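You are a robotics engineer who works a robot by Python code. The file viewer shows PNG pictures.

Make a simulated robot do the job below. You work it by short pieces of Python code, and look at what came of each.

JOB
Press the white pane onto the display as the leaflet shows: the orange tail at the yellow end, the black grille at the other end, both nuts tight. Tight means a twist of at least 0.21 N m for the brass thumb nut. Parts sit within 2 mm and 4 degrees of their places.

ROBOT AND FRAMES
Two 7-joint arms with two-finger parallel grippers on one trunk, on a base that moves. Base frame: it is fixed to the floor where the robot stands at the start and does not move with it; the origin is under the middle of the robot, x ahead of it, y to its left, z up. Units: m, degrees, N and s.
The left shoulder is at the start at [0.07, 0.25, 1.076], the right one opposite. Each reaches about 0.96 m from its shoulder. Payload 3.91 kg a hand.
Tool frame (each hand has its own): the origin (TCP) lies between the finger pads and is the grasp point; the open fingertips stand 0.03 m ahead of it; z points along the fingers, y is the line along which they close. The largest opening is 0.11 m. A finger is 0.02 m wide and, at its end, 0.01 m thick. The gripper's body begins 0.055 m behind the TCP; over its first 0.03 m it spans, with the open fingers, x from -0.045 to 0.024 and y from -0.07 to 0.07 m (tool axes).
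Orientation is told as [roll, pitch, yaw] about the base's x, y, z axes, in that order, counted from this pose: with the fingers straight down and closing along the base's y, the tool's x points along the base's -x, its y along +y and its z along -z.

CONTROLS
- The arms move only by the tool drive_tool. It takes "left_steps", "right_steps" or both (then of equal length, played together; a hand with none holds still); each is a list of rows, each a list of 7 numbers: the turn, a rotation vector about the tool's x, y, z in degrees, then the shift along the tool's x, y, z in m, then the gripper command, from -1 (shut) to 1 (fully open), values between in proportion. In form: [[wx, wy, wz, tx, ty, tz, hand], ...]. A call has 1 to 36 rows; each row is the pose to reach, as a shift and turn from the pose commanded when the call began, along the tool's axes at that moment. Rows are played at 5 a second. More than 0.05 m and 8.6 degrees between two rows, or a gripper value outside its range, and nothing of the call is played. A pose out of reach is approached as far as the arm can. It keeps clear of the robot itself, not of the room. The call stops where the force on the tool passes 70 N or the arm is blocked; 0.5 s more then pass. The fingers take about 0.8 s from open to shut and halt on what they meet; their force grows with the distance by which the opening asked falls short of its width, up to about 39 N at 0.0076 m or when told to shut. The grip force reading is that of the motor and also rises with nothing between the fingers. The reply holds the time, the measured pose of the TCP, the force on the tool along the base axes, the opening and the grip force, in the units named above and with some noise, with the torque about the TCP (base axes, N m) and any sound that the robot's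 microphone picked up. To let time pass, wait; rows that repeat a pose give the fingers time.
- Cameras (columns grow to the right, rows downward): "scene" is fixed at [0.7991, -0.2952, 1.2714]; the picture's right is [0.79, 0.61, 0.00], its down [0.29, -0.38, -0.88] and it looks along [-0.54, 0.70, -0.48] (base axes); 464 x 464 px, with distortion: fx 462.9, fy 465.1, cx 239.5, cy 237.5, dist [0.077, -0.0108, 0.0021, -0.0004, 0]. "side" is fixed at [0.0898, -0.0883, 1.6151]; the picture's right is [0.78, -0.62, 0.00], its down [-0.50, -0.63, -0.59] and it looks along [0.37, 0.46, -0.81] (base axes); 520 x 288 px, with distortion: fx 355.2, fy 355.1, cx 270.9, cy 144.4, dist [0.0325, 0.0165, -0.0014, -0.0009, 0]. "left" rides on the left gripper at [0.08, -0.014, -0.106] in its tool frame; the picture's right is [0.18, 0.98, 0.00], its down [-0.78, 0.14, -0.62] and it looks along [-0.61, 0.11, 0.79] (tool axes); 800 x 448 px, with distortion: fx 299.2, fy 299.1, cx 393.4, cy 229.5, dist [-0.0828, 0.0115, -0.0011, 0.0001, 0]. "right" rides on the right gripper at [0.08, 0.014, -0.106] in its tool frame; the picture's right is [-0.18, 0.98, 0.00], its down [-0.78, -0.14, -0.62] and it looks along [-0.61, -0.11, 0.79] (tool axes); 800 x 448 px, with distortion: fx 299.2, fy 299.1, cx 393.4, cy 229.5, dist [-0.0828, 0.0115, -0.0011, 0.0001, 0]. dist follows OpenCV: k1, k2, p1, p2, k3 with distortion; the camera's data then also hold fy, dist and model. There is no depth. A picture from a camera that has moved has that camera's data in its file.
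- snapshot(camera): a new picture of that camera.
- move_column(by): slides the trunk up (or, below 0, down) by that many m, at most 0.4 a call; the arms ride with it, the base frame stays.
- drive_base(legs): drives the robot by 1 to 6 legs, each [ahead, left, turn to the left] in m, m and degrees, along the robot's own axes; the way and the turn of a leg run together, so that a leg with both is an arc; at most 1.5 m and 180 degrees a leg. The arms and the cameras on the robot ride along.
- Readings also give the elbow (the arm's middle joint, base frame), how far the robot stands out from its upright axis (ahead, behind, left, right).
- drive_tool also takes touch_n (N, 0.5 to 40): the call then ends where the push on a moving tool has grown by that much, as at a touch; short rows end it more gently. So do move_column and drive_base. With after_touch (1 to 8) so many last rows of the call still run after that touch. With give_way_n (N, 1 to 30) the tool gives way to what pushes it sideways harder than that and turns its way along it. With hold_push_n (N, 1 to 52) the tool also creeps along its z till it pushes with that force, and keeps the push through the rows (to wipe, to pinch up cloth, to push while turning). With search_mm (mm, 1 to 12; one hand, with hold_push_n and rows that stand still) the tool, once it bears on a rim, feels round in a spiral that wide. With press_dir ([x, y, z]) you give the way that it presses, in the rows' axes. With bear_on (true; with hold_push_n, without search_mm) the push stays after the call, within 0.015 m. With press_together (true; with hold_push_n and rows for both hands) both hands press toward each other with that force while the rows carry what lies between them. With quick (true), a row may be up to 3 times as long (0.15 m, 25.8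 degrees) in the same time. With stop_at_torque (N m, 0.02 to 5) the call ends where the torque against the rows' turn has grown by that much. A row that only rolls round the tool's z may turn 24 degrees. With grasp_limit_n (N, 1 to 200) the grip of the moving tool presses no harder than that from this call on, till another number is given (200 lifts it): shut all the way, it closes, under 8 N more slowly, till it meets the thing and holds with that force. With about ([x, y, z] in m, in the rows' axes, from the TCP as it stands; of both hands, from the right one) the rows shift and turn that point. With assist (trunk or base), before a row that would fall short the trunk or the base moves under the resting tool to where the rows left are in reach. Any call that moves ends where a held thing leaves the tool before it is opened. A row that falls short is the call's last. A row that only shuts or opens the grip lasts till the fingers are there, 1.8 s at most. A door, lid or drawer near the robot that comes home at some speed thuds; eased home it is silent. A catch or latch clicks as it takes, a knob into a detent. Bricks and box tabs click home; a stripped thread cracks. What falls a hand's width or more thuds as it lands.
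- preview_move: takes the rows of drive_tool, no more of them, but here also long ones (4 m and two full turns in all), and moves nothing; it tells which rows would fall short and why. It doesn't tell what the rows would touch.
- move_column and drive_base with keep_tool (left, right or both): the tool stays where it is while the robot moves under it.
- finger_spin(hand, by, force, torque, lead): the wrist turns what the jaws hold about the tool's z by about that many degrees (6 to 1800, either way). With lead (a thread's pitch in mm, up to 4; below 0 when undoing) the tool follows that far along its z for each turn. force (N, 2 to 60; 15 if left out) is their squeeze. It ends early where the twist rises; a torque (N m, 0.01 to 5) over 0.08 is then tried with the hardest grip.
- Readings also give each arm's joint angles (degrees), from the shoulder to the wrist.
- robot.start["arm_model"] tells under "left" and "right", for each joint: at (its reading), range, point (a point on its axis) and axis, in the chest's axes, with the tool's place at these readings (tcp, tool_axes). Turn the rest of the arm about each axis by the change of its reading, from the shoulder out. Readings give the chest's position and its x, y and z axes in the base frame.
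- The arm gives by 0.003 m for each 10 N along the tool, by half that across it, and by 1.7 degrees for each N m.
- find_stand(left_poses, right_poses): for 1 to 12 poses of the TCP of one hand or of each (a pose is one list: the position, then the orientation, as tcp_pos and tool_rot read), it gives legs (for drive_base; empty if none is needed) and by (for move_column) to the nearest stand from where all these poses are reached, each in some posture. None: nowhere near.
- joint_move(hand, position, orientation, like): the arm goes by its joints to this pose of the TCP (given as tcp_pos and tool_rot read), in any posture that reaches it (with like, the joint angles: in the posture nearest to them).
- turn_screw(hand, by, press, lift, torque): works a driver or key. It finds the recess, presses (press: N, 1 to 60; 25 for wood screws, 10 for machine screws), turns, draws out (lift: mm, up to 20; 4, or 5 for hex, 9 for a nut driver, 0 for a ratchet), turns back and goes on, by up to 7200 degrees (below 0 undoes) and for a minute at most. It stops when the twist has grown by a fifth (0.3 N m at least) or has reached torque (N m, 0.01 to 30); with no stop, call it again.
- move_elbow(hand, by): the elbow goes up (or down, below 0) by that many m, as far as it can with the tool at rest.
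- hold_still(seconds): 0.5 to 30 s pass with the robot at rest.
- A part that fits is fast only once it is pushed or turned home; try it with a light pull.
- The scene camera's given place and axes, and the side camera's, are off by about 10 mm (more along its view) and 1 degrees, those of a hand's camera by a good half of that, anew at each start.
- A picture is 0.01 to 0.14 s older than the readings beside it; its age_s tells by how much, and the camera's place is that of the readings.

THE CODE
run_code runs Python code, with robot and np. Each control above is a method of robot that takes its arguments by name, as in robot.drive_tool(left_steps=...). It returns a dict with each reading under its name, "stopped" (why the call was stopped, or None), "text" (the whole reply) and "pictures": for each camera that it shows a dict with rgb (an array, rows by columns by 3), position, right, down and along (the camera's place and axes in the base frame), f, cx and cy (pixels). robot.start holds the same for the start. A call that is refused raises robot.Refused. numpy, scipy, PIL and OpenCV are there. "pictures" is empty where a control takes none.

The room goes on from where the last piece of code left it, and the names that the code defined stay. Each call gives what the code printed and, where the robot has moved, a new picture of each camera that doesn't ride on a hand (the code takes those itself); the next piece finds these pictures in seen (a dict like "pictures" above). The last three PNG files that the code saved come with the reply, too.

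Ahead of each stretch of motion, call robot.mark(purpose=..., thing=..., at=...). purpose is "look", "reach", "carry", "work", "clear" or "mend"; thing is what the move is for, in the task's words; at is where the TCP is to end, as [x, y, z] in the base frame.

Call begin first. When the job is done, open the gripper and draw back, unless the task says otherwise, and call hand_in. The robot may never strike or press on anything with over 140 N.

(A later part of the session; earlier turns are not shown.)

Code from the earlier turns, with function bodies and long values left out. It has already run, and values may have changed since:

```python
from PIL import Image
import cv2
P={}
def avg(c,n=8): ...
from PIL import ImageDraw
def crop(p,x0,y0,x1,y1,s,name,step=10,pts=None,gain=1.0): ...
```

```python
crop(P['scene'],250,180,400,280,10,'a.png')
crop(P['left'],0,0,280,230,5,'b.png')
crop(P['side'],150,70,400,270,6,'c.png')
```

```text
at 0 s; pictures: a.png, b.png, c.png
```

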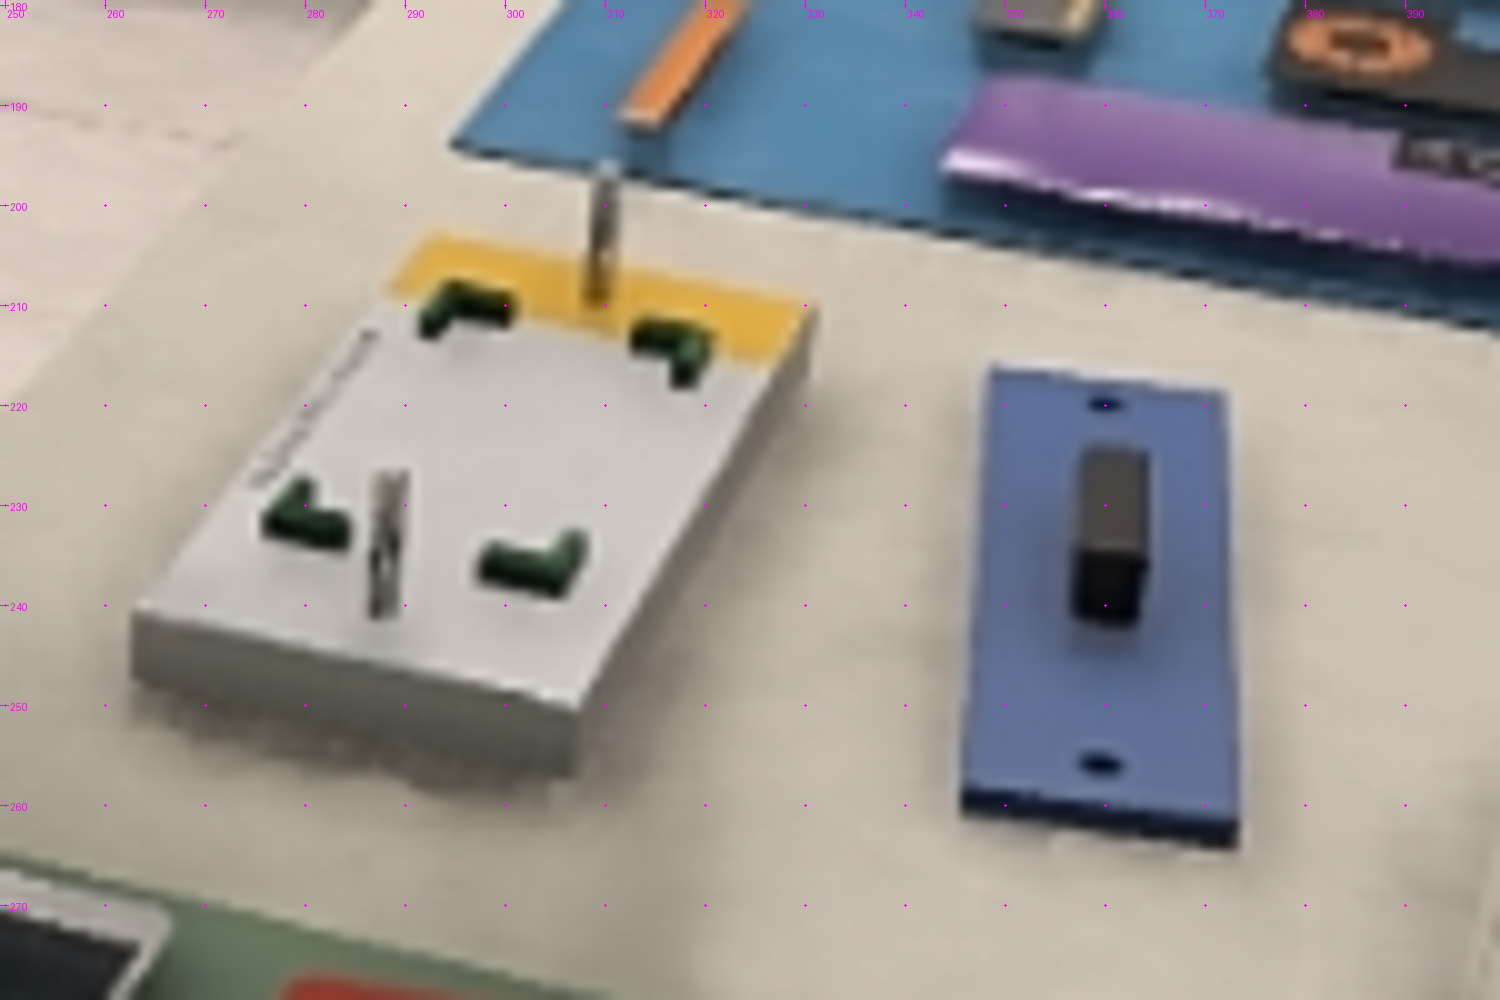

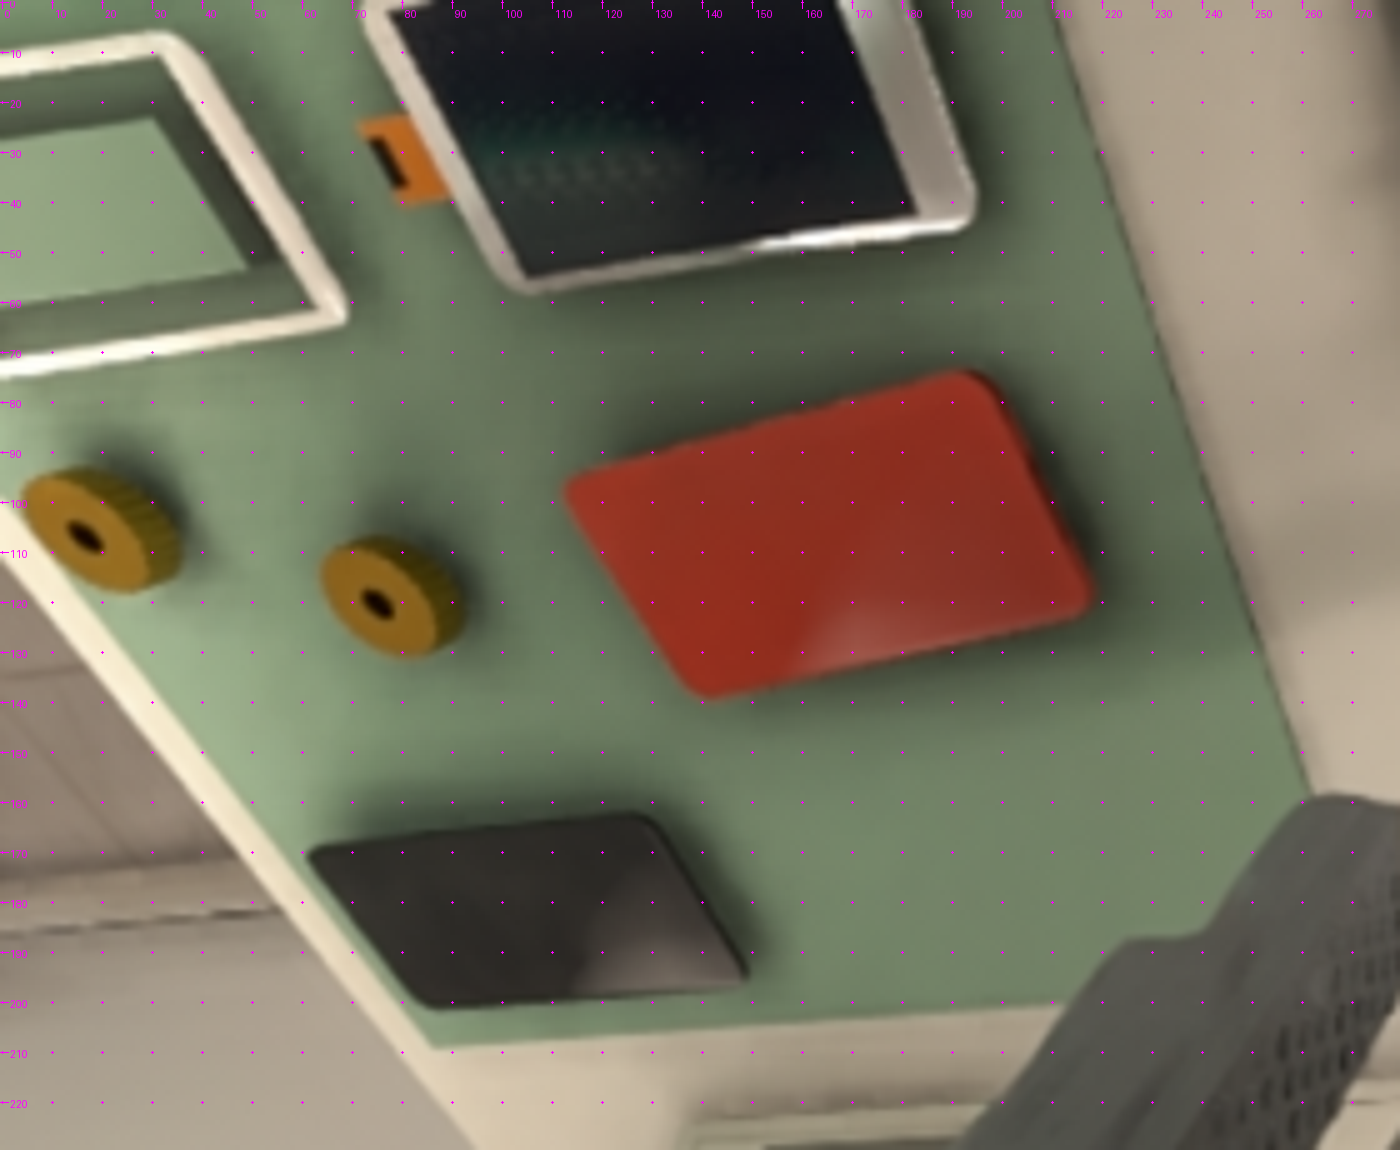

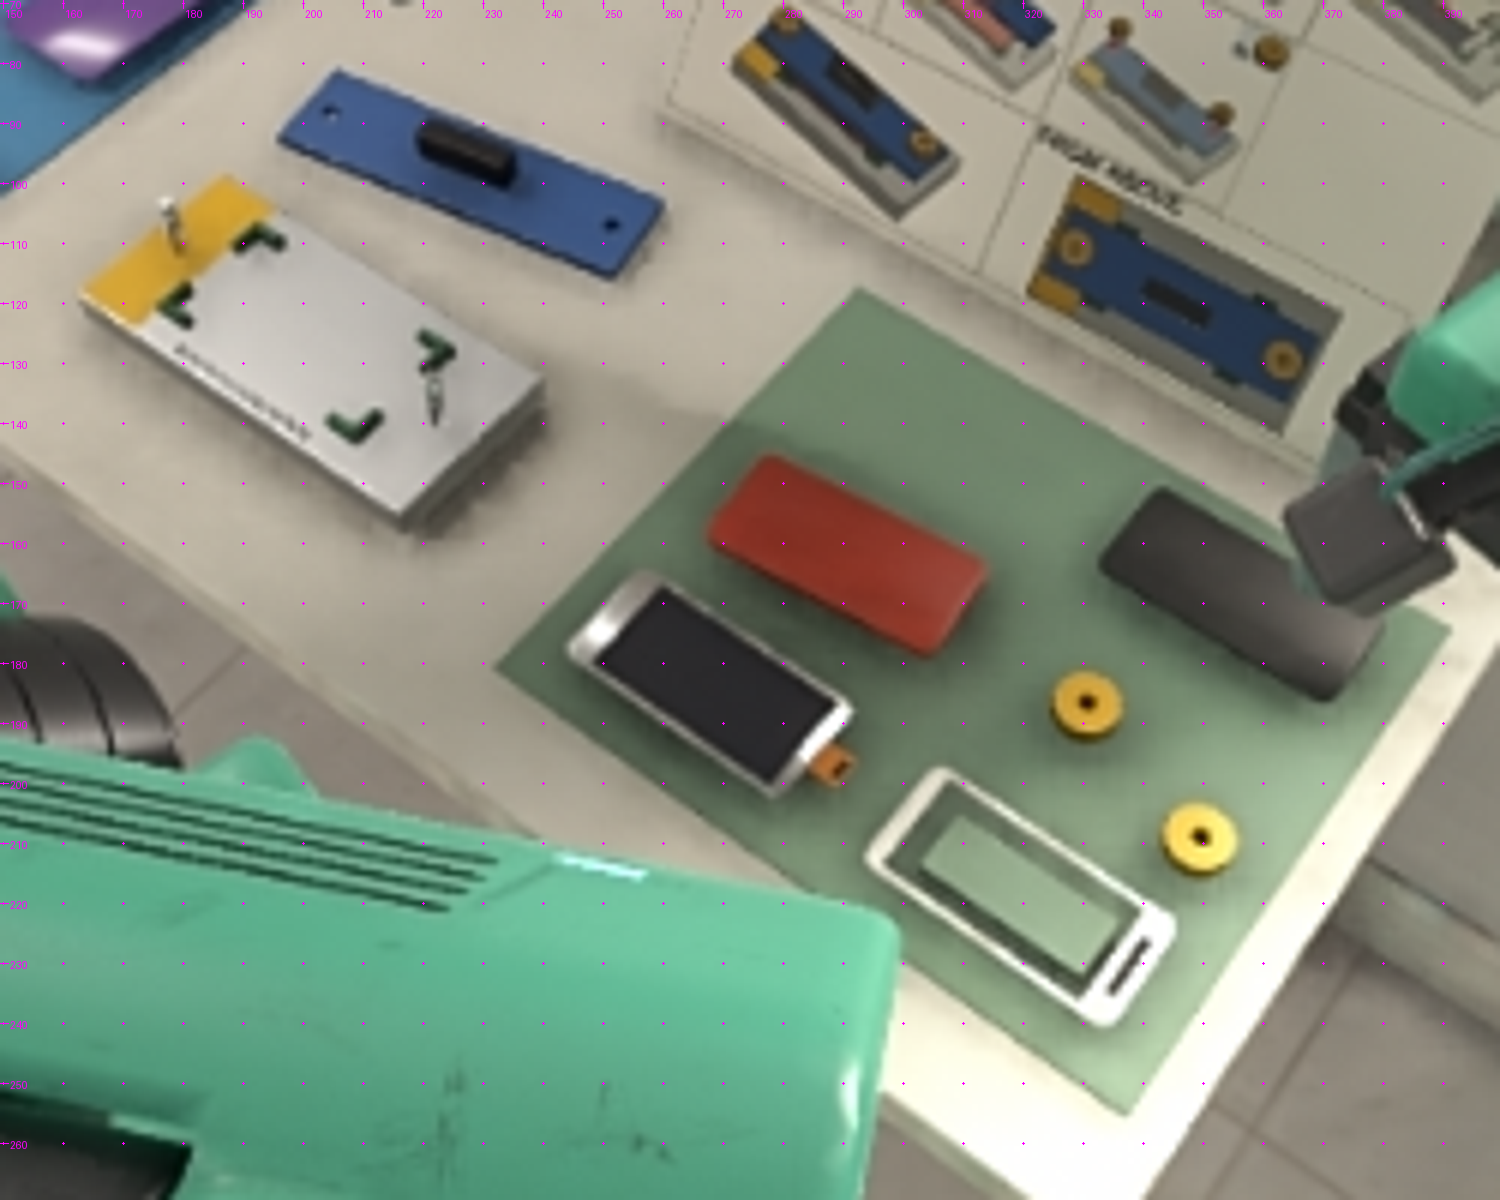

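```python
from scipy.spatial.transform import Rotation as Rot
from scipy.optimize import least_squares
np.set_printoptions(precision=4,suppress=True,linewidth=160)
def camR(p):
    R=np.stack([p['right'],p['down'],p['along']],1); U,S,Vt=np.linalg.svd(R); return U@Vt
CORR={c:np.zeros(6) for c in ['scene','side','left','right']}
for c in P: P[c]['cam']=c
def pose(p,corr=None):
    k=CORR[p['cam']] if corr is None else corr
    R=camR(p); t=np.array(p['position'])+R@k[:3]; R=R@Rot.from_rotvec(k[3:]).as_matrix()
    if corr is None and 'extra' in p:
        e=p['extra']; t=t+e[:3]; R=Rot.from_rotvec(e[3:]).as_matrix()@R
    return R,t
def projRt(p,R,t,X):
    X=np.atleast_2d(X); Y=(X-t)@R
    x=Y[:,0]/Y[:,2]; y=Y[:,1]/Y[:,2]; k1,k2,p1,p2,k3=p['dist']; r2=x*x+y*y
    g=1+k1*r2+k2*r2**2+k3*r2**3
    xd=x*g+2*p1*x*y+p2*(r2+2*x*x); yd=y*g+p1*(r2+2*y*y)+2*p2*x*y
    return np.stack([p['f']*xd+p['cx'],p['fy']*yd+p['cy']],1)
def proj(p,X,corr=None):
    R,t=pose(p,corr); return projRt(p,R,t,X)
def rays(p,uv):
    K=np.array([[p['f'],0,p['cx']],[0,p['fy'],p['cy']],[0,0,1]])
    n=cv2.undistortPointsIter(np.array(uv,float).reshape(-1,1,2),K,np.array(p['dist']),None,None,(3,100,1e-10)).reshape(-1,2)
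    R,t=pose(p); d=np.c_[n,np.ones(len(n))]@R.T
    return t,d/np.linalg.norm(d,axis=1)[:,None]
def onz(p,uv,z):
    t,d=rays(p,uv); return t+d*((z-t[2])/d[:,2])[:,None]
def tri(lst):
    A=np.zeros((3,3));b=np.zeros(3)
    for p,uv in lst:
        t,d=rays(p,[uv]); M=np.eye(3)-np.outer(d[0],d[0]); A+=M;b+=M@t
    return np.linalg.solve(A,b)
V={'scene':P['scene'],'side':P['side'],'l0':P['left'],'r0':P['right']}
OBS=[]
def add(v,x0,y0,s,d):
    for k,(X,Y) in d.items(): OBS.append((v,k,np.array([x0+X/s-0.5,y0+Y/s-0.5])))
add('scene',140,250,6,dict(M_nl=(583,73),M_nr=(65,712),M_fr=(1162,1103),M_fl=(1402,271),nA=(729,548),nB=(532,700),W_nr=(222,604),W_fr=(394,659),W_nl=(393,388),W_fl=(549,432),D_nl=(604,113),D_fl=(745,148)))
add('r0',390,0,5,dict(M_nr=(86,200),M_fr=(383,1011),M_fl=(1335,672),nA=(613,539),nB=(354,555),W_nr=(259,235),W_fr=(316,413),W_nl=(622,68),W_fl=(660,267),D_fr=(877,178)))
add('l0',0,0,5,dict(M_fr=(433,1048),nA=(378,604),nB=(85,537),W_nl=(158,56),W_fl=(320,310),D_fr=(527,278),D_fl=(919,214),D_nr=(388,12)))
add('side',150,70,6,dict(M_nl=(494,667),M_nr=(1127,1116),M_fr=(1451,629),M_fl=(859,286),nA=(1087,702),nB=(1201,836),H1=(331,110),H2=(612,224),B_nl=(277,136),B_fl=(337,69),B_nr=(612,274),B_fr=(666,203),J_nl=(80,291),J_fl=(228,174),J_nr=(402,515),J_fr=(543,378),W_nl=(884,861),W_fl=(948,786),W_nr=(1083,994),W_fr=(1143,910),D_nl=(594,660),D_fl=(664,585),D_fr=(836,700),D_nr=(772,782)))
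add('scene',250,180,10,dict(H1=(1105,404),H2=(1101,764),B_nl=(990,367),B_fl=(1226,391),B_nr=(961,788),B_fr=(1240,820),J_nl=(432,232),J_fl=(818,303),J_nr=(132,610),J_fr=(580,711)))
add('l0',270,0,6,dict(H1=(1283,801),H2=(490,978),B_nl=(1351,652),B_fl=(1362,909),B_nr=(383,876),B_fr=(466,1100),J_fl=(1358,430),J_fr=(180,513)))
PTS={}
def BA(groups=(('M_',),('W_',),('D_',),('B_','H'),('J_',),('nA','nB')),verbose=True):
    names=sorted({k for v,k,u in OBS if sum(1 for o in OBS if o[1]==k)>1})
    obs=[o for o in OBS if o[1] in names]
    X0=np.array([tri([(V[v],u) for v,k,u in obs if k==n]) for n in names])
    cams=list(CORR)
    def f(x):
        C={c:x[6*i:6*i+6] for i,c in enumerate(cams)}; X=x[24:].reshape(-1,3); r=[]
        for v in V:
            o=[q for q in obs if q[0]==v]
            if o: r.append(((proj(V[v],X[[names.index(q[1]) for q in o]],C[V[v]['cam']])-np.array([q[2] for q in o]))/0.4).ravel())
        for c in cams:
            s=(0.007,0.012) if c in('scene','side') else (0.0035,0.006)
            r.append(C[c][:3]/s[0]); r.append(C[c][3:]/s[1])
        for g in groups:
            z=X[[i for i,n in enumerate(names) if n.startswith(g)],2]
            if len(z): r.append((z-z.mean())/0.0003)
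        return np.concatenate(r)
    s=least_squares(f,np.r_[np.concatenate([CORR[c] for c in cams]),X0.ravel()],loss='soft_l1',x_scale=0.001)
    for i,c in enumerate(cams): CORR[c]=s.x[6*i:6*i+6]; print(c,CORR[c][:3]*1000,np.degrees(CORR[c][3:]))
    sd=np.sqrt(np.diag(np.linalg.inv(s.jac.T@s.jac)))
    for i,(n,X) in enumerate(zip(names,s.x[24:].reshape(-1,3))):
        PTS[n]=X
        if verbose: print(n,X,(sd[24+3*i:27+3*i]*1000).round(1),[(v,round(float(np.linalg.norm(proj(V[v],X)[0]-u)),1)) for v,k,u in obs if k==n])
BA()
```

```text
scene [ -3.4774  -3.3432 -23.2943] [-0.678   0.6466 -0.4886]
side [-3.7214  5.9896  3.879 ] [-0.6258  0.0737 -0.078 ]
left [-0.9877 -0.2071  2.6399] [-0.3301  0.0235 -0.1878]
right [ 2.1095  0.4243 -2.1064] [ 0.0178  0.1458 -0.0834]
B_fl [0.4494 0.7192 0.7662] [3.8 5.  4.9] [('side', 0.1), ('scene', 0.1), ('l0', 0.0)]
B_fr [0.5333 0.5297 0.7662] [3.9 3.7 4.9] [('side', 0.5), ('scene', 0.1), ('l0', 0.0)]
B_nl [0.3971 0.6961 0.7662] [3.6 4.8 4.9] [('side', 0.2), ('scene', 0.1), ('l0', 0.1)]
B_nr [0.4811 0.5068 0.7662] [3.6 3.5 4.9] [('side', 0.1), ('scene', 0.4), ('l0', 0.1)]
D_fl [0.3847 0.3364 0.7738] [3.1 3.  4.7] [('scene', 0.2), ('l0', 0.1), ('side', 0.1)]
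D_fr [0.4091 0.2393 0.7739] [3.1 3.  4.7] [('r0', 0.2), ('l0', 0.1), ('side', 0.7)]
D_nl [0.3357 0.3238 0.7739] [3.1 3.1 4.7] [('scene', 0.1), ('side', 0.1)]
D_nr [0.3595 0.2266 0.7739] [3.  3.1 4.7] [('l0', 0.1), ('side', 0.5)]
H1 [0.4294 0.6934 0.7663] [3.7 4.7 4.9] [('side', 0.3), ('scene', 0.2), ('l0', 0.1)]
H2 [0.501  0.5325 0.7663] [3.7 3.7 4.9] [('side', 0.3), ('scene', 0.1), ('l0', 0.2)]
J_fl [0.3563 0.6785 0.7777] [3.5 4.6 4.8] [('side', 0.5), ('scene', 0.2), ('l0', 0.1)]
J_fr [0.4099 0.4657 0.7776] [3.2 3.3 4.8] [('side', 0.3), ('scene', 0.3), ('l0', 0.0)]
J_nl [0.258  0.6542 0.7777] [3.5 4.7 4.8] [('side', 0.1), ('scene', 0.2)]
J_nr [0.3103 0.4406 0.7777] [3.2 3.4 4.8] [('side', 0.1), ('scene', 0.1)]
M_fl [0.5782 0.4249 0.7609] [4.  3.6 4.9] [('scene', 0.1), ('r0', 0.1), ('side', 0.1)]
M_fr [0.659  0.0998 0.7608] [4.4 3.5 4.9] [('scene', 0.1), ('r0', 0.1), ('l0', 0.1), ('side', 0.1)]
M_nl [0.3021 0.3558 0.7608] [3.1 3.3 4.9] [('scene', 0.0), ('side', 0.0)]
M_nr [0.3839 0.0313 0.7608] [3.1 3.6 4.9] [('scene', 0.2), ('r0', 0.0), ('side', 0.3)]
W_fl [0.423  0.1823 0.7728] [3.1 3.1 4.8] [('scene', 0.1), ('r0', 0.2), ('l0', 0.4), ('side', 1.6)]
W_fr [0.4463 0.0869 0.773 ] [3.2 3.4 4.8] [('scene', 0.5), ('r0', 0.2), ('side', 0.4)]
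W_nl [0.3745 0.1697 0.7732] [3.  3.1 4.8] [('scene', 0.2), ('r0', 0.3), ('l0', 0.3), ('side', 0.2)]
W_nr [0.3987 0.0749 0.7731] [3.1 3.4 4.8] [('scene', 0.4), ('r0', 0.0), ('side', 0.7)]
nA [0.4937 0.1703 0.7773] [3.4 3.1 4.7] [('scene', 0.1), ('r0', 0.1), ('l0', 0.0), ('side', 0.1)]
nB [0.4864 0.0944 0.7773] [3.4 3.4 4.8] [('scene', 0.1), ('r0', 0.1), ('l0', 0.1), ('side', 0.1)]
at 0 s; pictures: none, as the robot has not moved
```

```python
def toolR(rpy):
    return Rot.from_euler('xyz',rpy,degrees=True).as_matrix()@np.diag([-1,1,-1.])
st=robot.start
T0=np.array(st['left_tcp_pos']); R0=toolR(st['left_tool_rot'])
print(R0.T@(P['left']['position']-T0), R0.T@camR(P['left']))
def fingers(T,R,op):
    out=[]
    for sg in(1,-1):
        q=np.array([[-.01,op/2,-.03],[-.01,op/2,.03],[.01,op/2,.03],[.01,op/2,-.03],[.01,op/2,.03],[.01,op/2+.01,.03],[.01,op/2+.01,0]])*[1,sg,1]
        out.append(T+q@R.T)
    return out
fl=[proj(P['left'],q) for q in fingers(T0,R0,0.11)]
crop(P['left'],160,140,310,290,8,'a.png',pts=fl,gain=1.5)
crop(P['left'],470,180,620,330,8,'b.png',pts=fl,gain=1.5)
crop(P['scene'],40,80,190,220,8,'c.png')
```

```text
[ 0.0793 -0.0142 -0.1045] [[ 0.1781 -0.7752 -0.6061]
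 [ 0.984   0.1418  0.1077]
 [ 0.0024 -0.6156  0.7881]]
at 0 s; pictures: a.png, b.png, c.png
```

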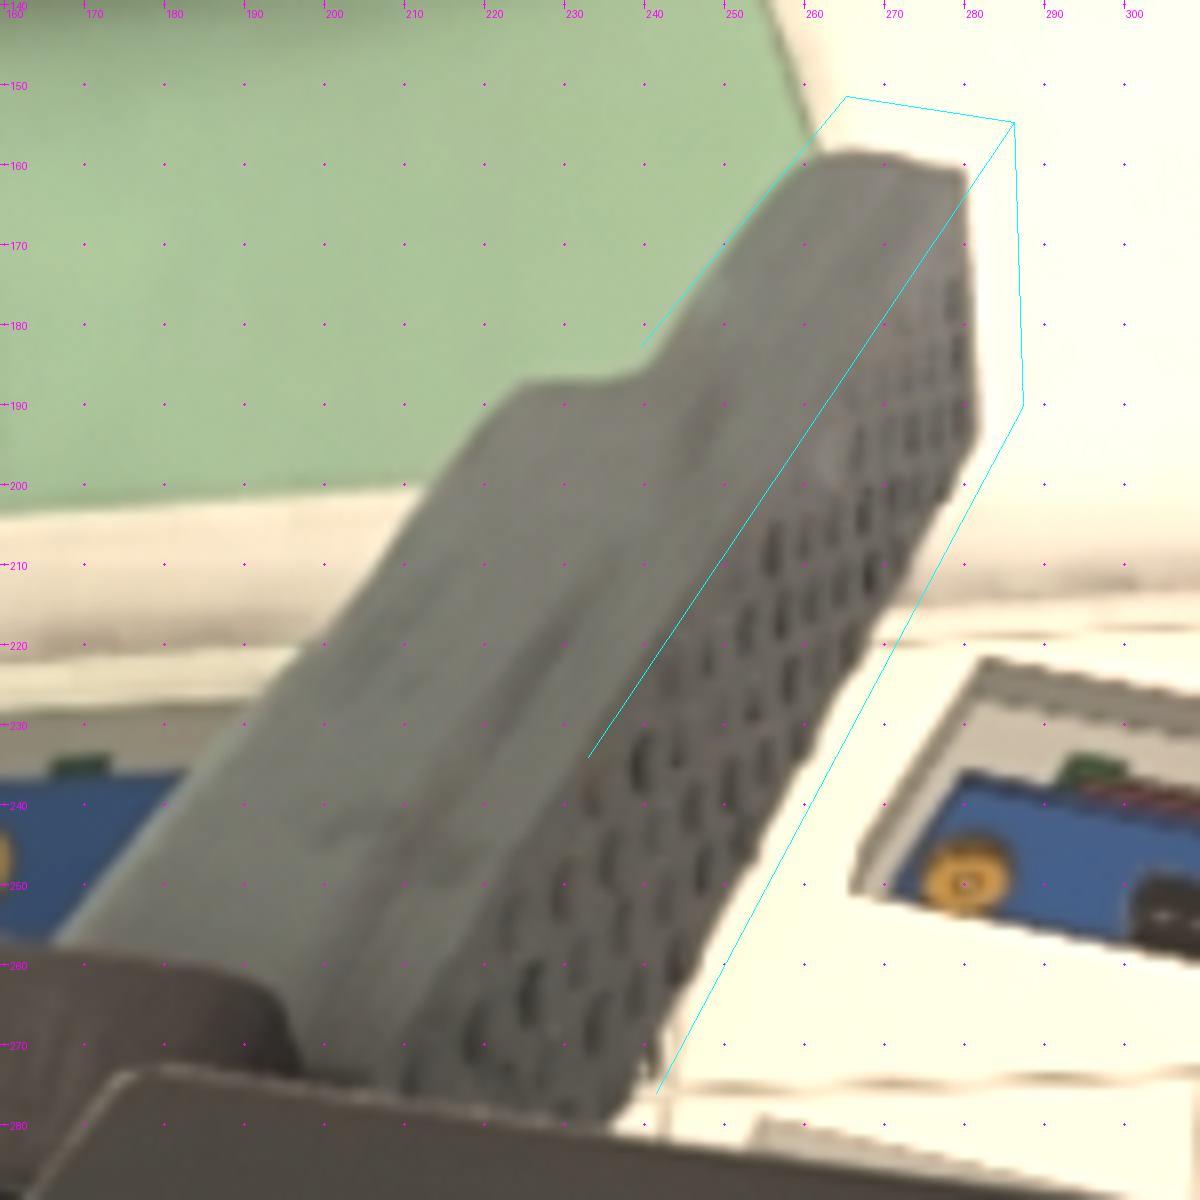

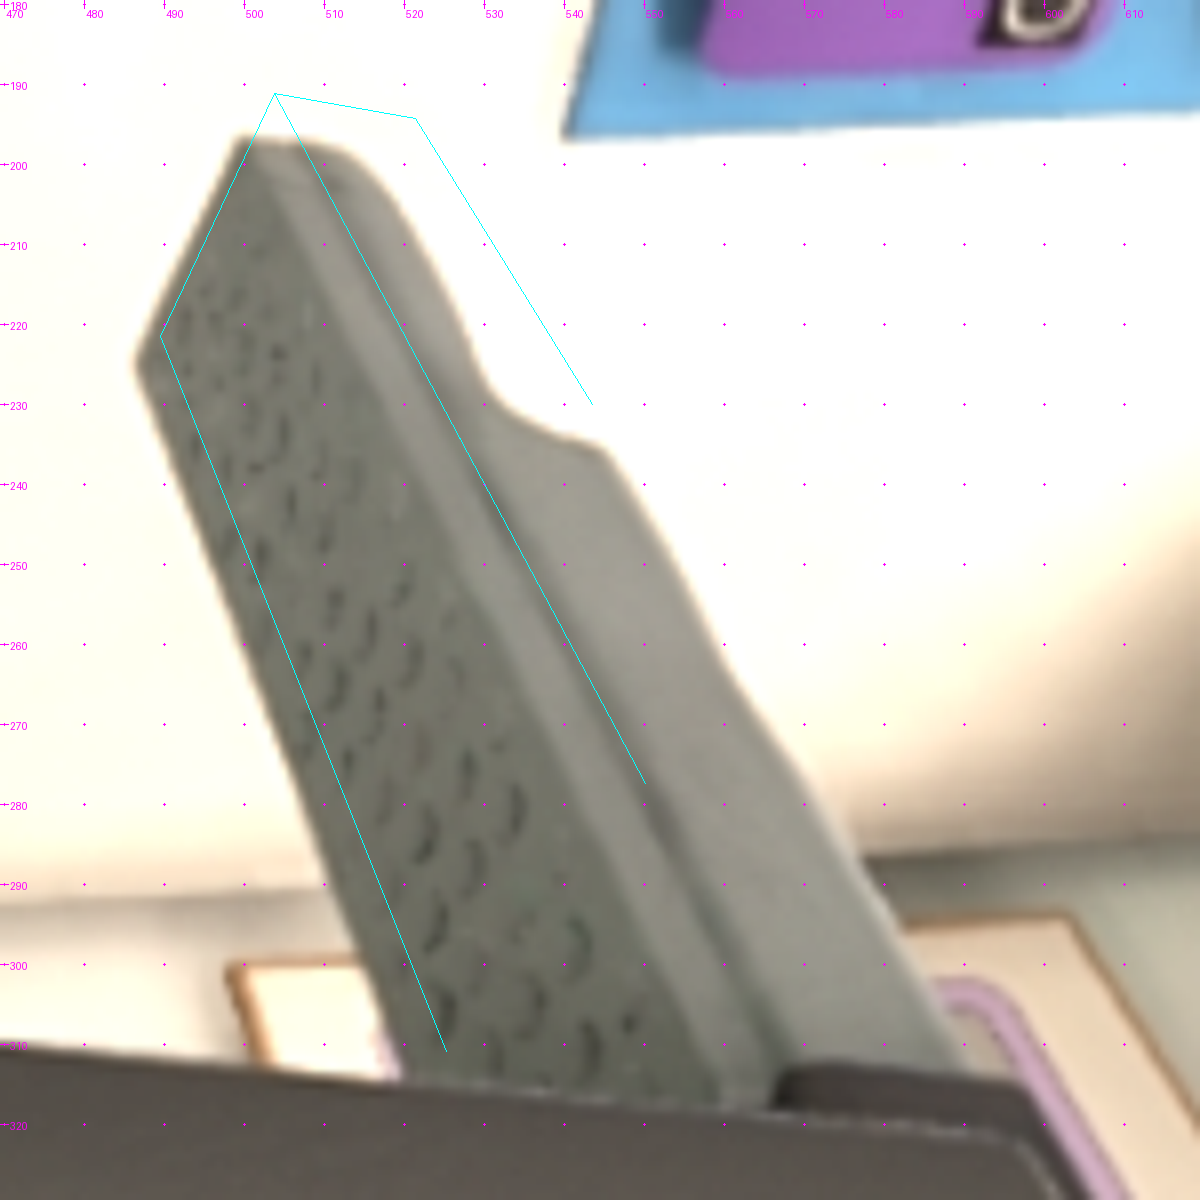

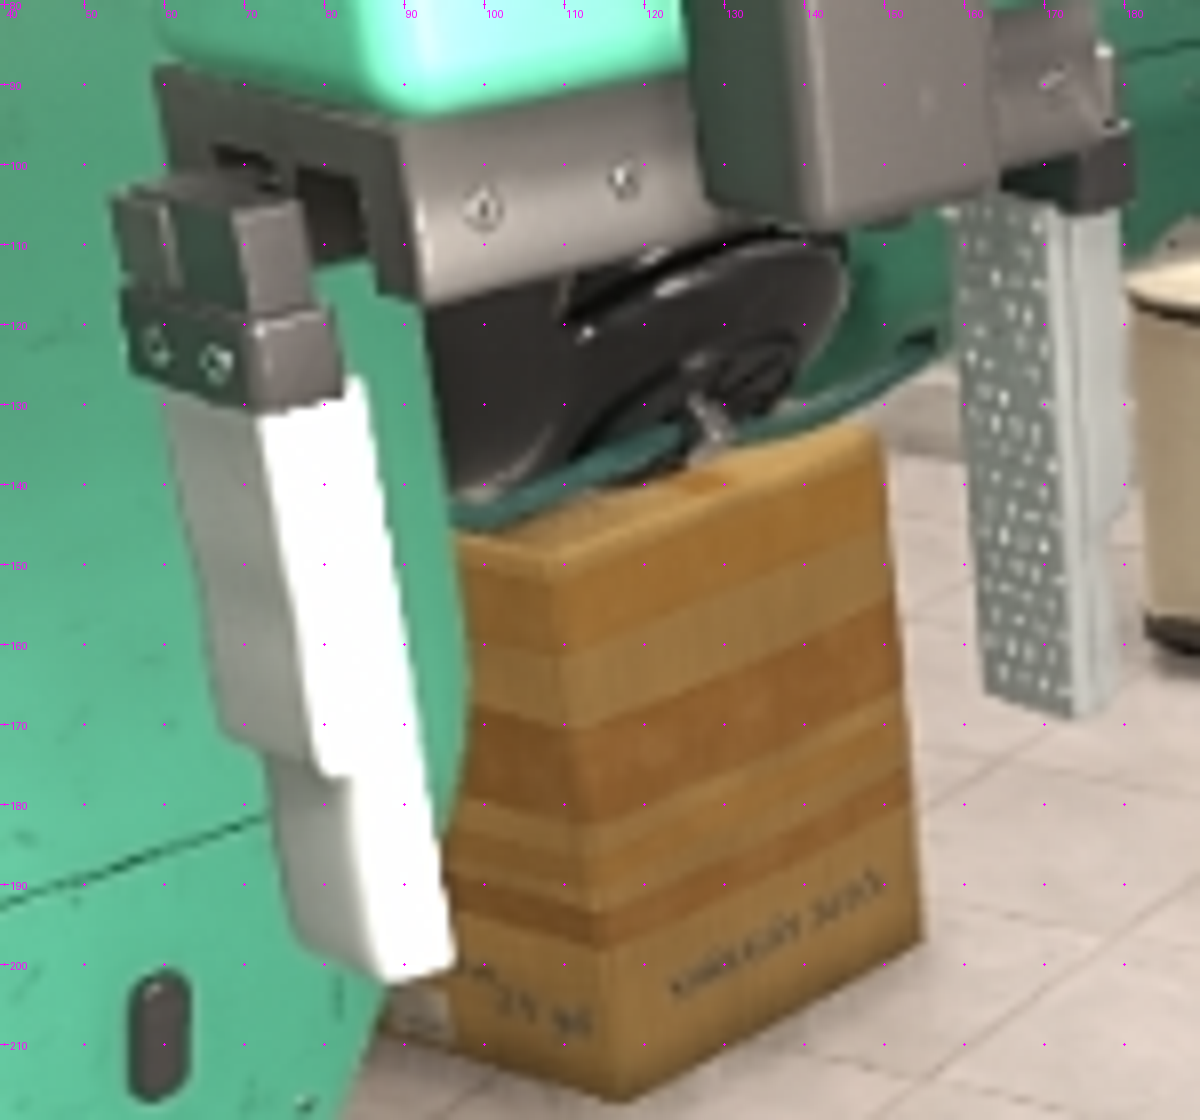

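```python
for i in range(4):
    r=robot.snapshot(camera='left'); p=r['pictures']['left']
    print(r.keys() if i==0 else '', p['position'],p['along'],r.get('left_tcp_pos'),r.get('left_tool_rot'))
print(r['text'])
T0r=np.array(st['right_tcp_pos']); R0r=toolR(st['right_tool_rot'])
print(R0r.T@(P['right']['position']-T0r), R0r.T@camR(P['right']))
fr=[proj(P['right'],q) for q in fingers(T0r,R0r,0.11)]
crop(P['right'],220,170,320,270,8,'a.png',pts=fr,gain=1.3)
crop(P['right'],470,140,570,240,8,'b.png',pts=fr,gain=1.3)
crop(P['side'],160,10,260,90,10,'c.png',pts=[proj(P['side'],q) for q in fingers(T0,R0,0.11)])
```

```text
dict_keys(['stopped', 'text', 'taken', 'pictures']) [0.3149 0.558  1.1389] [ 0.6049  0.108  -0.7889] None None
 [0.3149 0.558  1.1389] [ 0.6049  0.108  -0.7889] None None
 [0.3149 0.558  1.1389] [ 0.6049  0.108  -0.7889] None None
 [0.3149 0.558  1.1389] [ 0.6049  0.108  -0.7889] None None
taken
[ 0.08    0.0134 -0.1056] [[-0.1788 -0.7769 -0.6038]
 [ 0.9839 -0.1427 -0.1078]
 [-0.0024 -0.6133  0.7898]]
at 0 s; pictures: a.png, b.png, c.png
```

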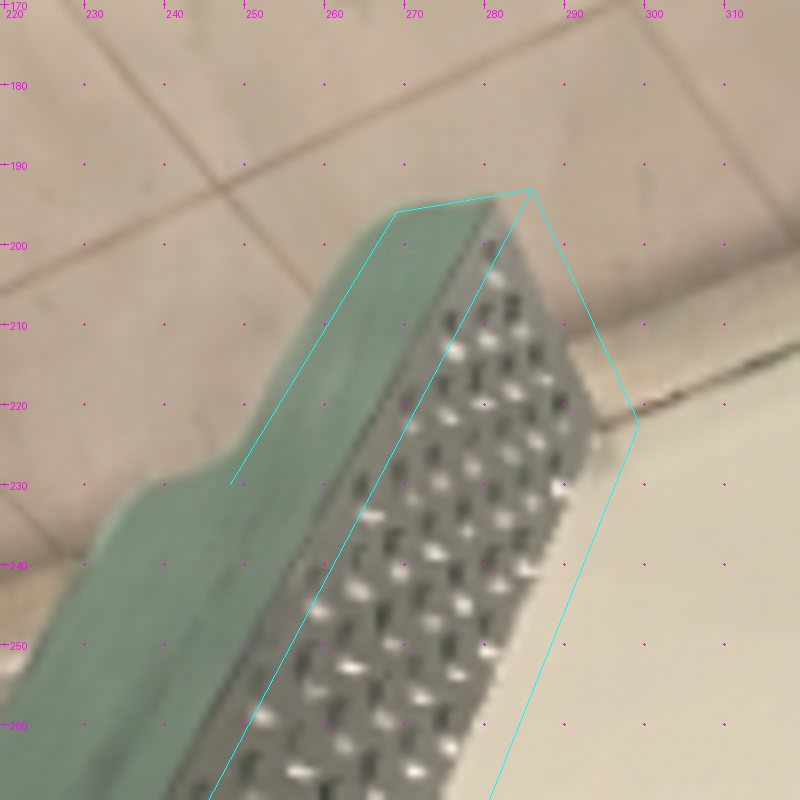

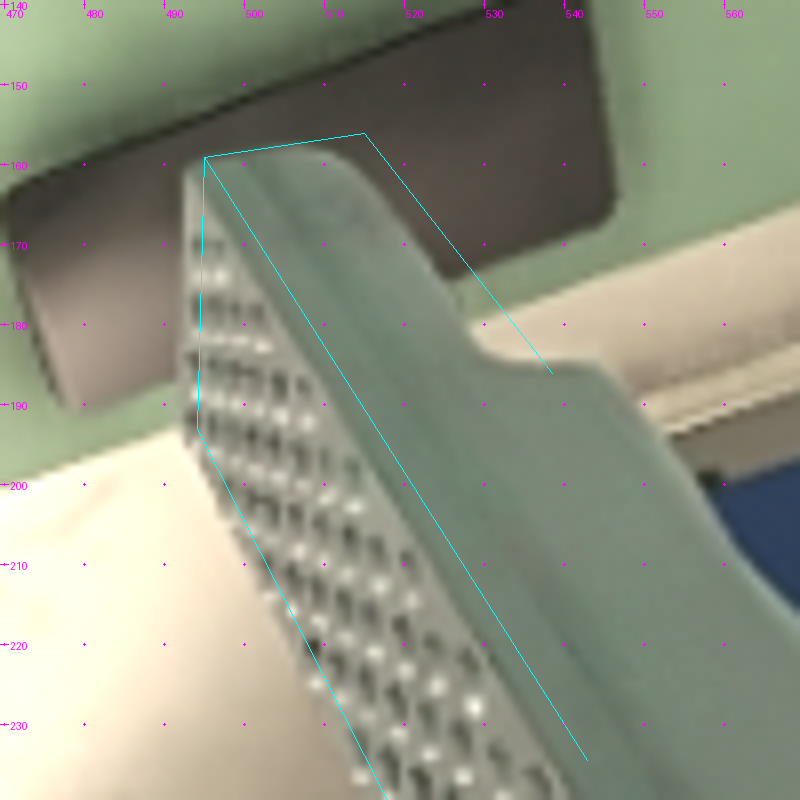

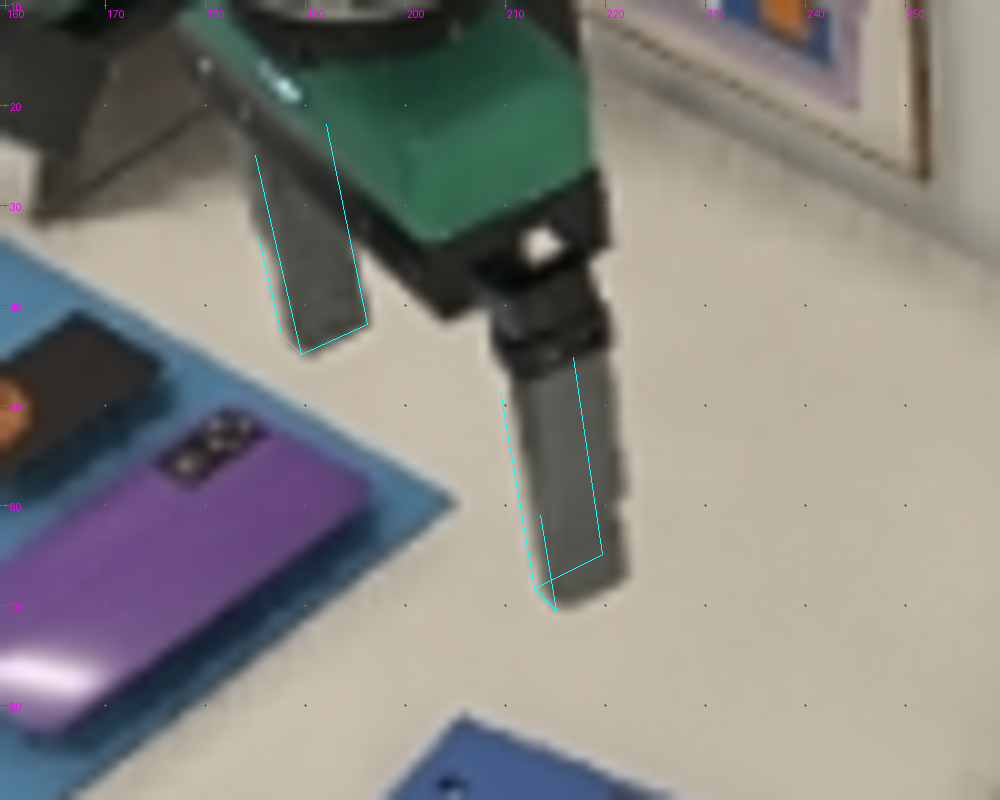

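```python
def mount(side,a=10.25,b=37.9):
    sg=1 if side=='left' else -1
    a=np.radians(a);b=np.radians(b)
    r=np.array([sg*np.sin(a),np.cos(a),0]); al=np.array([-np.sin(b)*np.cos(a),sg*np.sin(b)*np.sin(a),np.cos(b)])
    return np.stack([r,np.cross(al,r),al],1),np.array([0.08,-sg*0.014,-0.106])
MNT={s:mount(s) for s in('left','right')}
def toolfromcam(p):
    Rm,tm=MNT[p['cam']]; R=camR(p)@Rm.T; return p['position']-R@tm,R
def rpy(R): return Rot.from_matrix(R@np.diag([-1,1,-1.])).as_euler('xyz',degrees=True)
for c in('left','right'):
    T,R=toolfromcam(P[c]); print(T,rpy(R))
KN=[]  # view, view giving tool pose, point in tool frame, pixel
def addk(v,vt,x0,y0,s,l):
    for q,(X,Y) in l: KN.append((v,vt,np.array(q),np.array([x0+X/s-0.5,y0+Y/s-0.5])))
addk('l0','l0',160,140,8,[((.01,-.055,.03),(967,170)),((-.01,-.055,.03),(980,436))])
addk('l0','l0',470,180,8,[((.01,.055,.03),(238,133)),((-.01,.055,.03),(133,362))])
addk('r0','r0',220,170,8,[((.01,-.055,.03),(495,195)),((-.01,-.055,.03),(604,428))])
addk('r0','r0',470,140,8,[((.01,.055,.03),(185,165)),((-.01,.055,.03),(180,435))])
addk('side','l0',160,10,10,[((.01,.055,.03),(306,358)),((-.01,.055,.03),(368,329))])
addk('scene','r0',40,80,8,[((.01,.055,.03),(985,692)),((-.01,.055,.03),(1073,718)),((-.01,-.055,.03),(456,968))])
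def BA(groups=(('M_',),('W_',),('D_',),('B_','H'),('J_',),('nA','nB')),verbose=True):
    names=sorted({k for v,k,u in OBS if sum(1 for o in OBS if o[1]==k)>1})
    obs=[o for o in OBS if o[1] in names]
    X0=np.array([tri([(V[v],u) for v,k,u in obs if k==n]) for n in names])
    cams=list(CORR)
    kn=[(v,toolfromcam(V[vt])[0]+toolfromcam(V[vt])[1]@q,u) for v,vt,q,u in KN]
    byv={v:([names.index(q[1]) for q in obs if q[0]==v],np.array([q[2] for q in obs if q[0]==v])) for v in V}
    def f(x):
        C={c:x[6*i:6*i+6] for i,c in enumerate(cams)}; X=x[24:].reshape(-1,3); r=[]
        Rt={v:pose(V[v],C[V[v]['cam']]) for v in V if len(byv[v][0]) or any(k[0]==v for k in kn)}
        for v in Rt:
            if len(byv[v][0]): r.append(((projRt(V[v],*Rt[v],X[byv[v][0]])-byv[v][1])/0.4).ravel())
        for v,Xk,u in kn: r.append((projRt(V[v],*Rt[v],Xk)[0]-u)/0.7)
        for c in cams:
            s=(0.01,0.014) if c in('scene','side') else (0.004,0.007)
            r.append(C[c][:3]/s[0]); r.append(C[c][3:]/s[1])
        for g in groups:
            z=X[[i for i,n in enumerate(names) if n.startswith(g)],2]
            if len(z): r.append((z-z.mean())/0.0003)
        return np.concatenate(r)
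    s=least_squares(f,np.r_[np.concatenate([CORR[c] for c in cams]),X0.ravel()],loss='soft_l1',x_scale=0.001)
    sd=np.sqrt(np.diag(np.linalg.inv(s.jac.T@s.jac)))
    for i,c in enumerate(cams): CORR[c]=s.x[6*i:6*i+6]; print(c,CORR[c][:3]*1000,np.degrees(CORR[c][3:]),sd[6*i:6*i+3]*1000)
    for i,(n,X) in enumerate(zip(names,s.x[24:].reshape(-1,3))):
        PTS[n]=X
        if verbose: print(n,X,(sd[24+3*i:27+3*i]*1000).round(1),[(v,round(float(np.linalg.norm(proj(V[v],X)[0]-u)),1)) for v,k,u in obs if k==n])
    print([(v,(proj(V[v],Xk)[0]-u).round(1).tolist()) for v,Xk,u in kn])
BA()
def ortho(p,c,yaw,z,w,h,res=0.0003):
    # picture right = direction yaw-90 ... rows: up = direction yaw
    a=np.radians(yaw); e1=np.array([np.cos(a),np.sin(a),0]); e2=np.array([-np.sin(a),np.cos(a),0])
    nx=int(round(w/res)); ny=int(round(h/res))
    u=(np.arange(nx)-nx/2+0.5)*res; v=-(np.arange(ny)-ny/2+0.5)*res
    X=np.array([c[0],c[1],z])+u[None,:,None]*e1+v[:,None,None]*e2
    uv=proj(p,X.reshape(-1,3)).reshape(ny,nx,2).astype(np.float32)
    return cv2.remap(p['rgb'],uv[...,0],uv[...,1],cv2.INTER_CUBIC)
def gridim(a,res,step=0.01,gain=1):
    im=Image.fromarray(np.clip(a.astype(float)*gain,0,255).astype(np.uint8)); d=ImageDraw.Draw(im); H,W=a.shape[:2]
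    for i in range(-50,51):
        X=W/2+i*step/res
        d.text((X-6,2),str(int(round(i*step*1000))),fill=(255,0,255)); d.text((2,H/2-i*step/res-5),str(int(round(i*step*1000))),fill=(255,0,255))
        for j in range(-50,51):
            Y=H/2+j*step/res; d.point([(X,Y),(X+1,Y),(X,Y+1),(X-1,Y),(X,Y-1)],fill=(255,0,255))
    return im
MC=np.mean([PTS[k] for k in PTS if k.startswith('M_')],0); JC=np.mean([PTS[k] for k in PTS if k.startswith('J_')],0); print(MC,JC)
z=PTS['D_fl'][2]
gridim(ortho(V['scene'],MC,14,z,0.34,0.36),0.0003,0.02).save('a.png')
gridim(ortho(V['l0'],MC,14,z,0.34,0.36),0.0003,0.02).save('b.png')
gridim(ortho(V['l0'],JC,14,JC[2],0.14,0.24,0.0002),0.0002).save('c.png')
```

```text
[0.395  0.5718 1.0329] [-0.0198 -0.0193 -0.0936]
[0.4246 0.0032 1.1166] [ 0.0478  0.046  -0.0506]
scene [ -1.0703  -4.6182 -20.5888] [-0.7939  0.5568 -0.4816] [1.8233 1.4914 2.8275]
side [-5.1217  3.342   7.3219] [-0.7691  0.0861 -0.0959] [4.0892 4.7366 2.2407]
left [ 1.2863 -3.0514  4.8854] [-0.509  -0.0951 -0.3103] [0.43   0.7299 0.5689]
right [ 3.3175 -0.1901 -0.0363] [ 0.1351  0.2723 -0.0576] [0.5408 0.6379 0.5373]
B_fl [0.4488 0.7198 0.7646] [1.4 1.3 1.5] [('side', 0.1), ('scene', 0.1), ('l0', 0.1)]
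B_fr [0.5329 0.5311 0.7645] [1.4 0.8 1.5] [('side', 0.5), ('scene', 0.2), ('l0', 0.0)]
B_nl [0.3968 0.6967 0.7645] [1.2 1.2 1.5] [('side', 0.2), ('scene', 0.2), ('l0', 0.1)]
B_nr [0.4807 0.5083 0.7645] [1.3 0.8 1.5] [('side', 0.1), ('scene', 0.4), ('l0', 0.1)]
D_fl [0.3845 0.3383 0.7723] [1.  0.8 1.2] [('scene', 0.2), ('l0', 0.1), ('side', 0.1)]
D_fr [0.4091 0.2414 0.7723] [1.1 0.9 1.2] [('r0', 0.2), ('l0', 0.1), ('side', 0.7)]
D_nl [0.3357 0.3256 0.7724] [1.2 1.2 1.2] [('scene', 0.1), ('side', 0.2)]
D_nr [0.3596 0.2288 0.7724] [1.  1.1 1.2] [('l0', 0.1), ('side', 0.5)]
H1 [0.429  0.694  0.7646] [1.3 1.2 1.5] [('side', 0.3), ('scene', 0.2), ('l0', 0.1)]
H2 [0.5006 0.5339 0.7646] [1.4 0.8 1.5] [('side', 0.3), ('scene', 0.1), ('l0', 0.2)]
J_fl [0.356  0.6791 0.7761] [1.1 1.1 1.5] [('side', 0.5), ('scene', 0.2), ('l0', 0.2)]
J_fr [0.4096 0.4673 0.776 ] [1.  0.7 1.4] [('side', 0.2), ('scene', 0.3), ('l0', 0.0)]
J_nl [0.2579 0.6549 0.7761] [1.4 1.8 1.5] [('side', 0.2), ('scene', 0.1)]
J_nr [0.3102 0.4422 0.7761] [1.2 1.4 1.5] [('side', 0.1), ('scene', 0.1)]
M_fl [0.5777 0.4266 0.7598] [1.4 1.5 1.5] [('scene', 0.2), ('r0', 0.2), ('side', 0.2)]
M_fr [0.6587 0.102  0.7598] [1.7 1.1 1.5] [('scene', 0.2), ('r0', 0.4), ('l0', 0.2), ('side', 0.1)]
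M_nl [0.3022 0.3572 0.7598] [1.3 1.3 1.4] [('scene', 0.1), ('side', 0.0)]
M_nr [0.384  0.0334 0.7599] [1.2 1.  1.4] [('scene', 0.1), ('r0', 0.0), ('side', 0.2)]
W_fl [0.4229 0.1844 0.7715] [1.1 0.9 1.3] [('scene', 0.2), ('r0', 0.3), ('l0', 0.5), ('side', 1.6)]
W_fr [0.4462 0.089  0.7717] [1.2 0.9 1.3] [('scene', 0.4), ('r0', 0.2), ('side', 0.3)]
W_nl [0.3745 0.1719 0.7718] [1.  0.9 1.3] [('scene', 0.1), ('r0', 0.2), ('l0', 0.1), ('side', 0.2)]
W_nr [0.3988 0.077  0.7718] [1.2 0.9 1.3] [('scene', 0.5), ('r0', 0.0), ('side', 0.7)]
nA [0.4935 0.1724 0.7761] [1.2 0.8 1.3] [('scene', 0.0), ('r0', 0.1), ('l0', 0.0), ('side', 0.1)]
nB [0.4864 0.0965 0.7761] [1.2 0.9 1.4] [('scene', 0.1), ('r0', 0.1), ('l0', 0.1), ('side', 0.1)]
[('l0', [0.2, -1.6]), ('l0', [0.2, 0.5]), ('l0', [0.2, -0.7]), ('l0', [-0.8, 0.9]), ('r0', [0.1, -0.2]), ('r0', [0.2, 0.4]), ('r0', [-0.1, -0.4]), ('r0', [-0.2, 0.2]), ('side', [0.2, -0.2]), ('side', [0.7, -0.4]), ('scene', [-0.8, -0.3]), ('scene', [0.2, 0.3]), ('scene', [0.4, -0.5])]
[0.4807 0.2298 0.7598] [0.3335 0.5609 0.7761]
at 0 s; pictures: a.png, b.png, c.png
```

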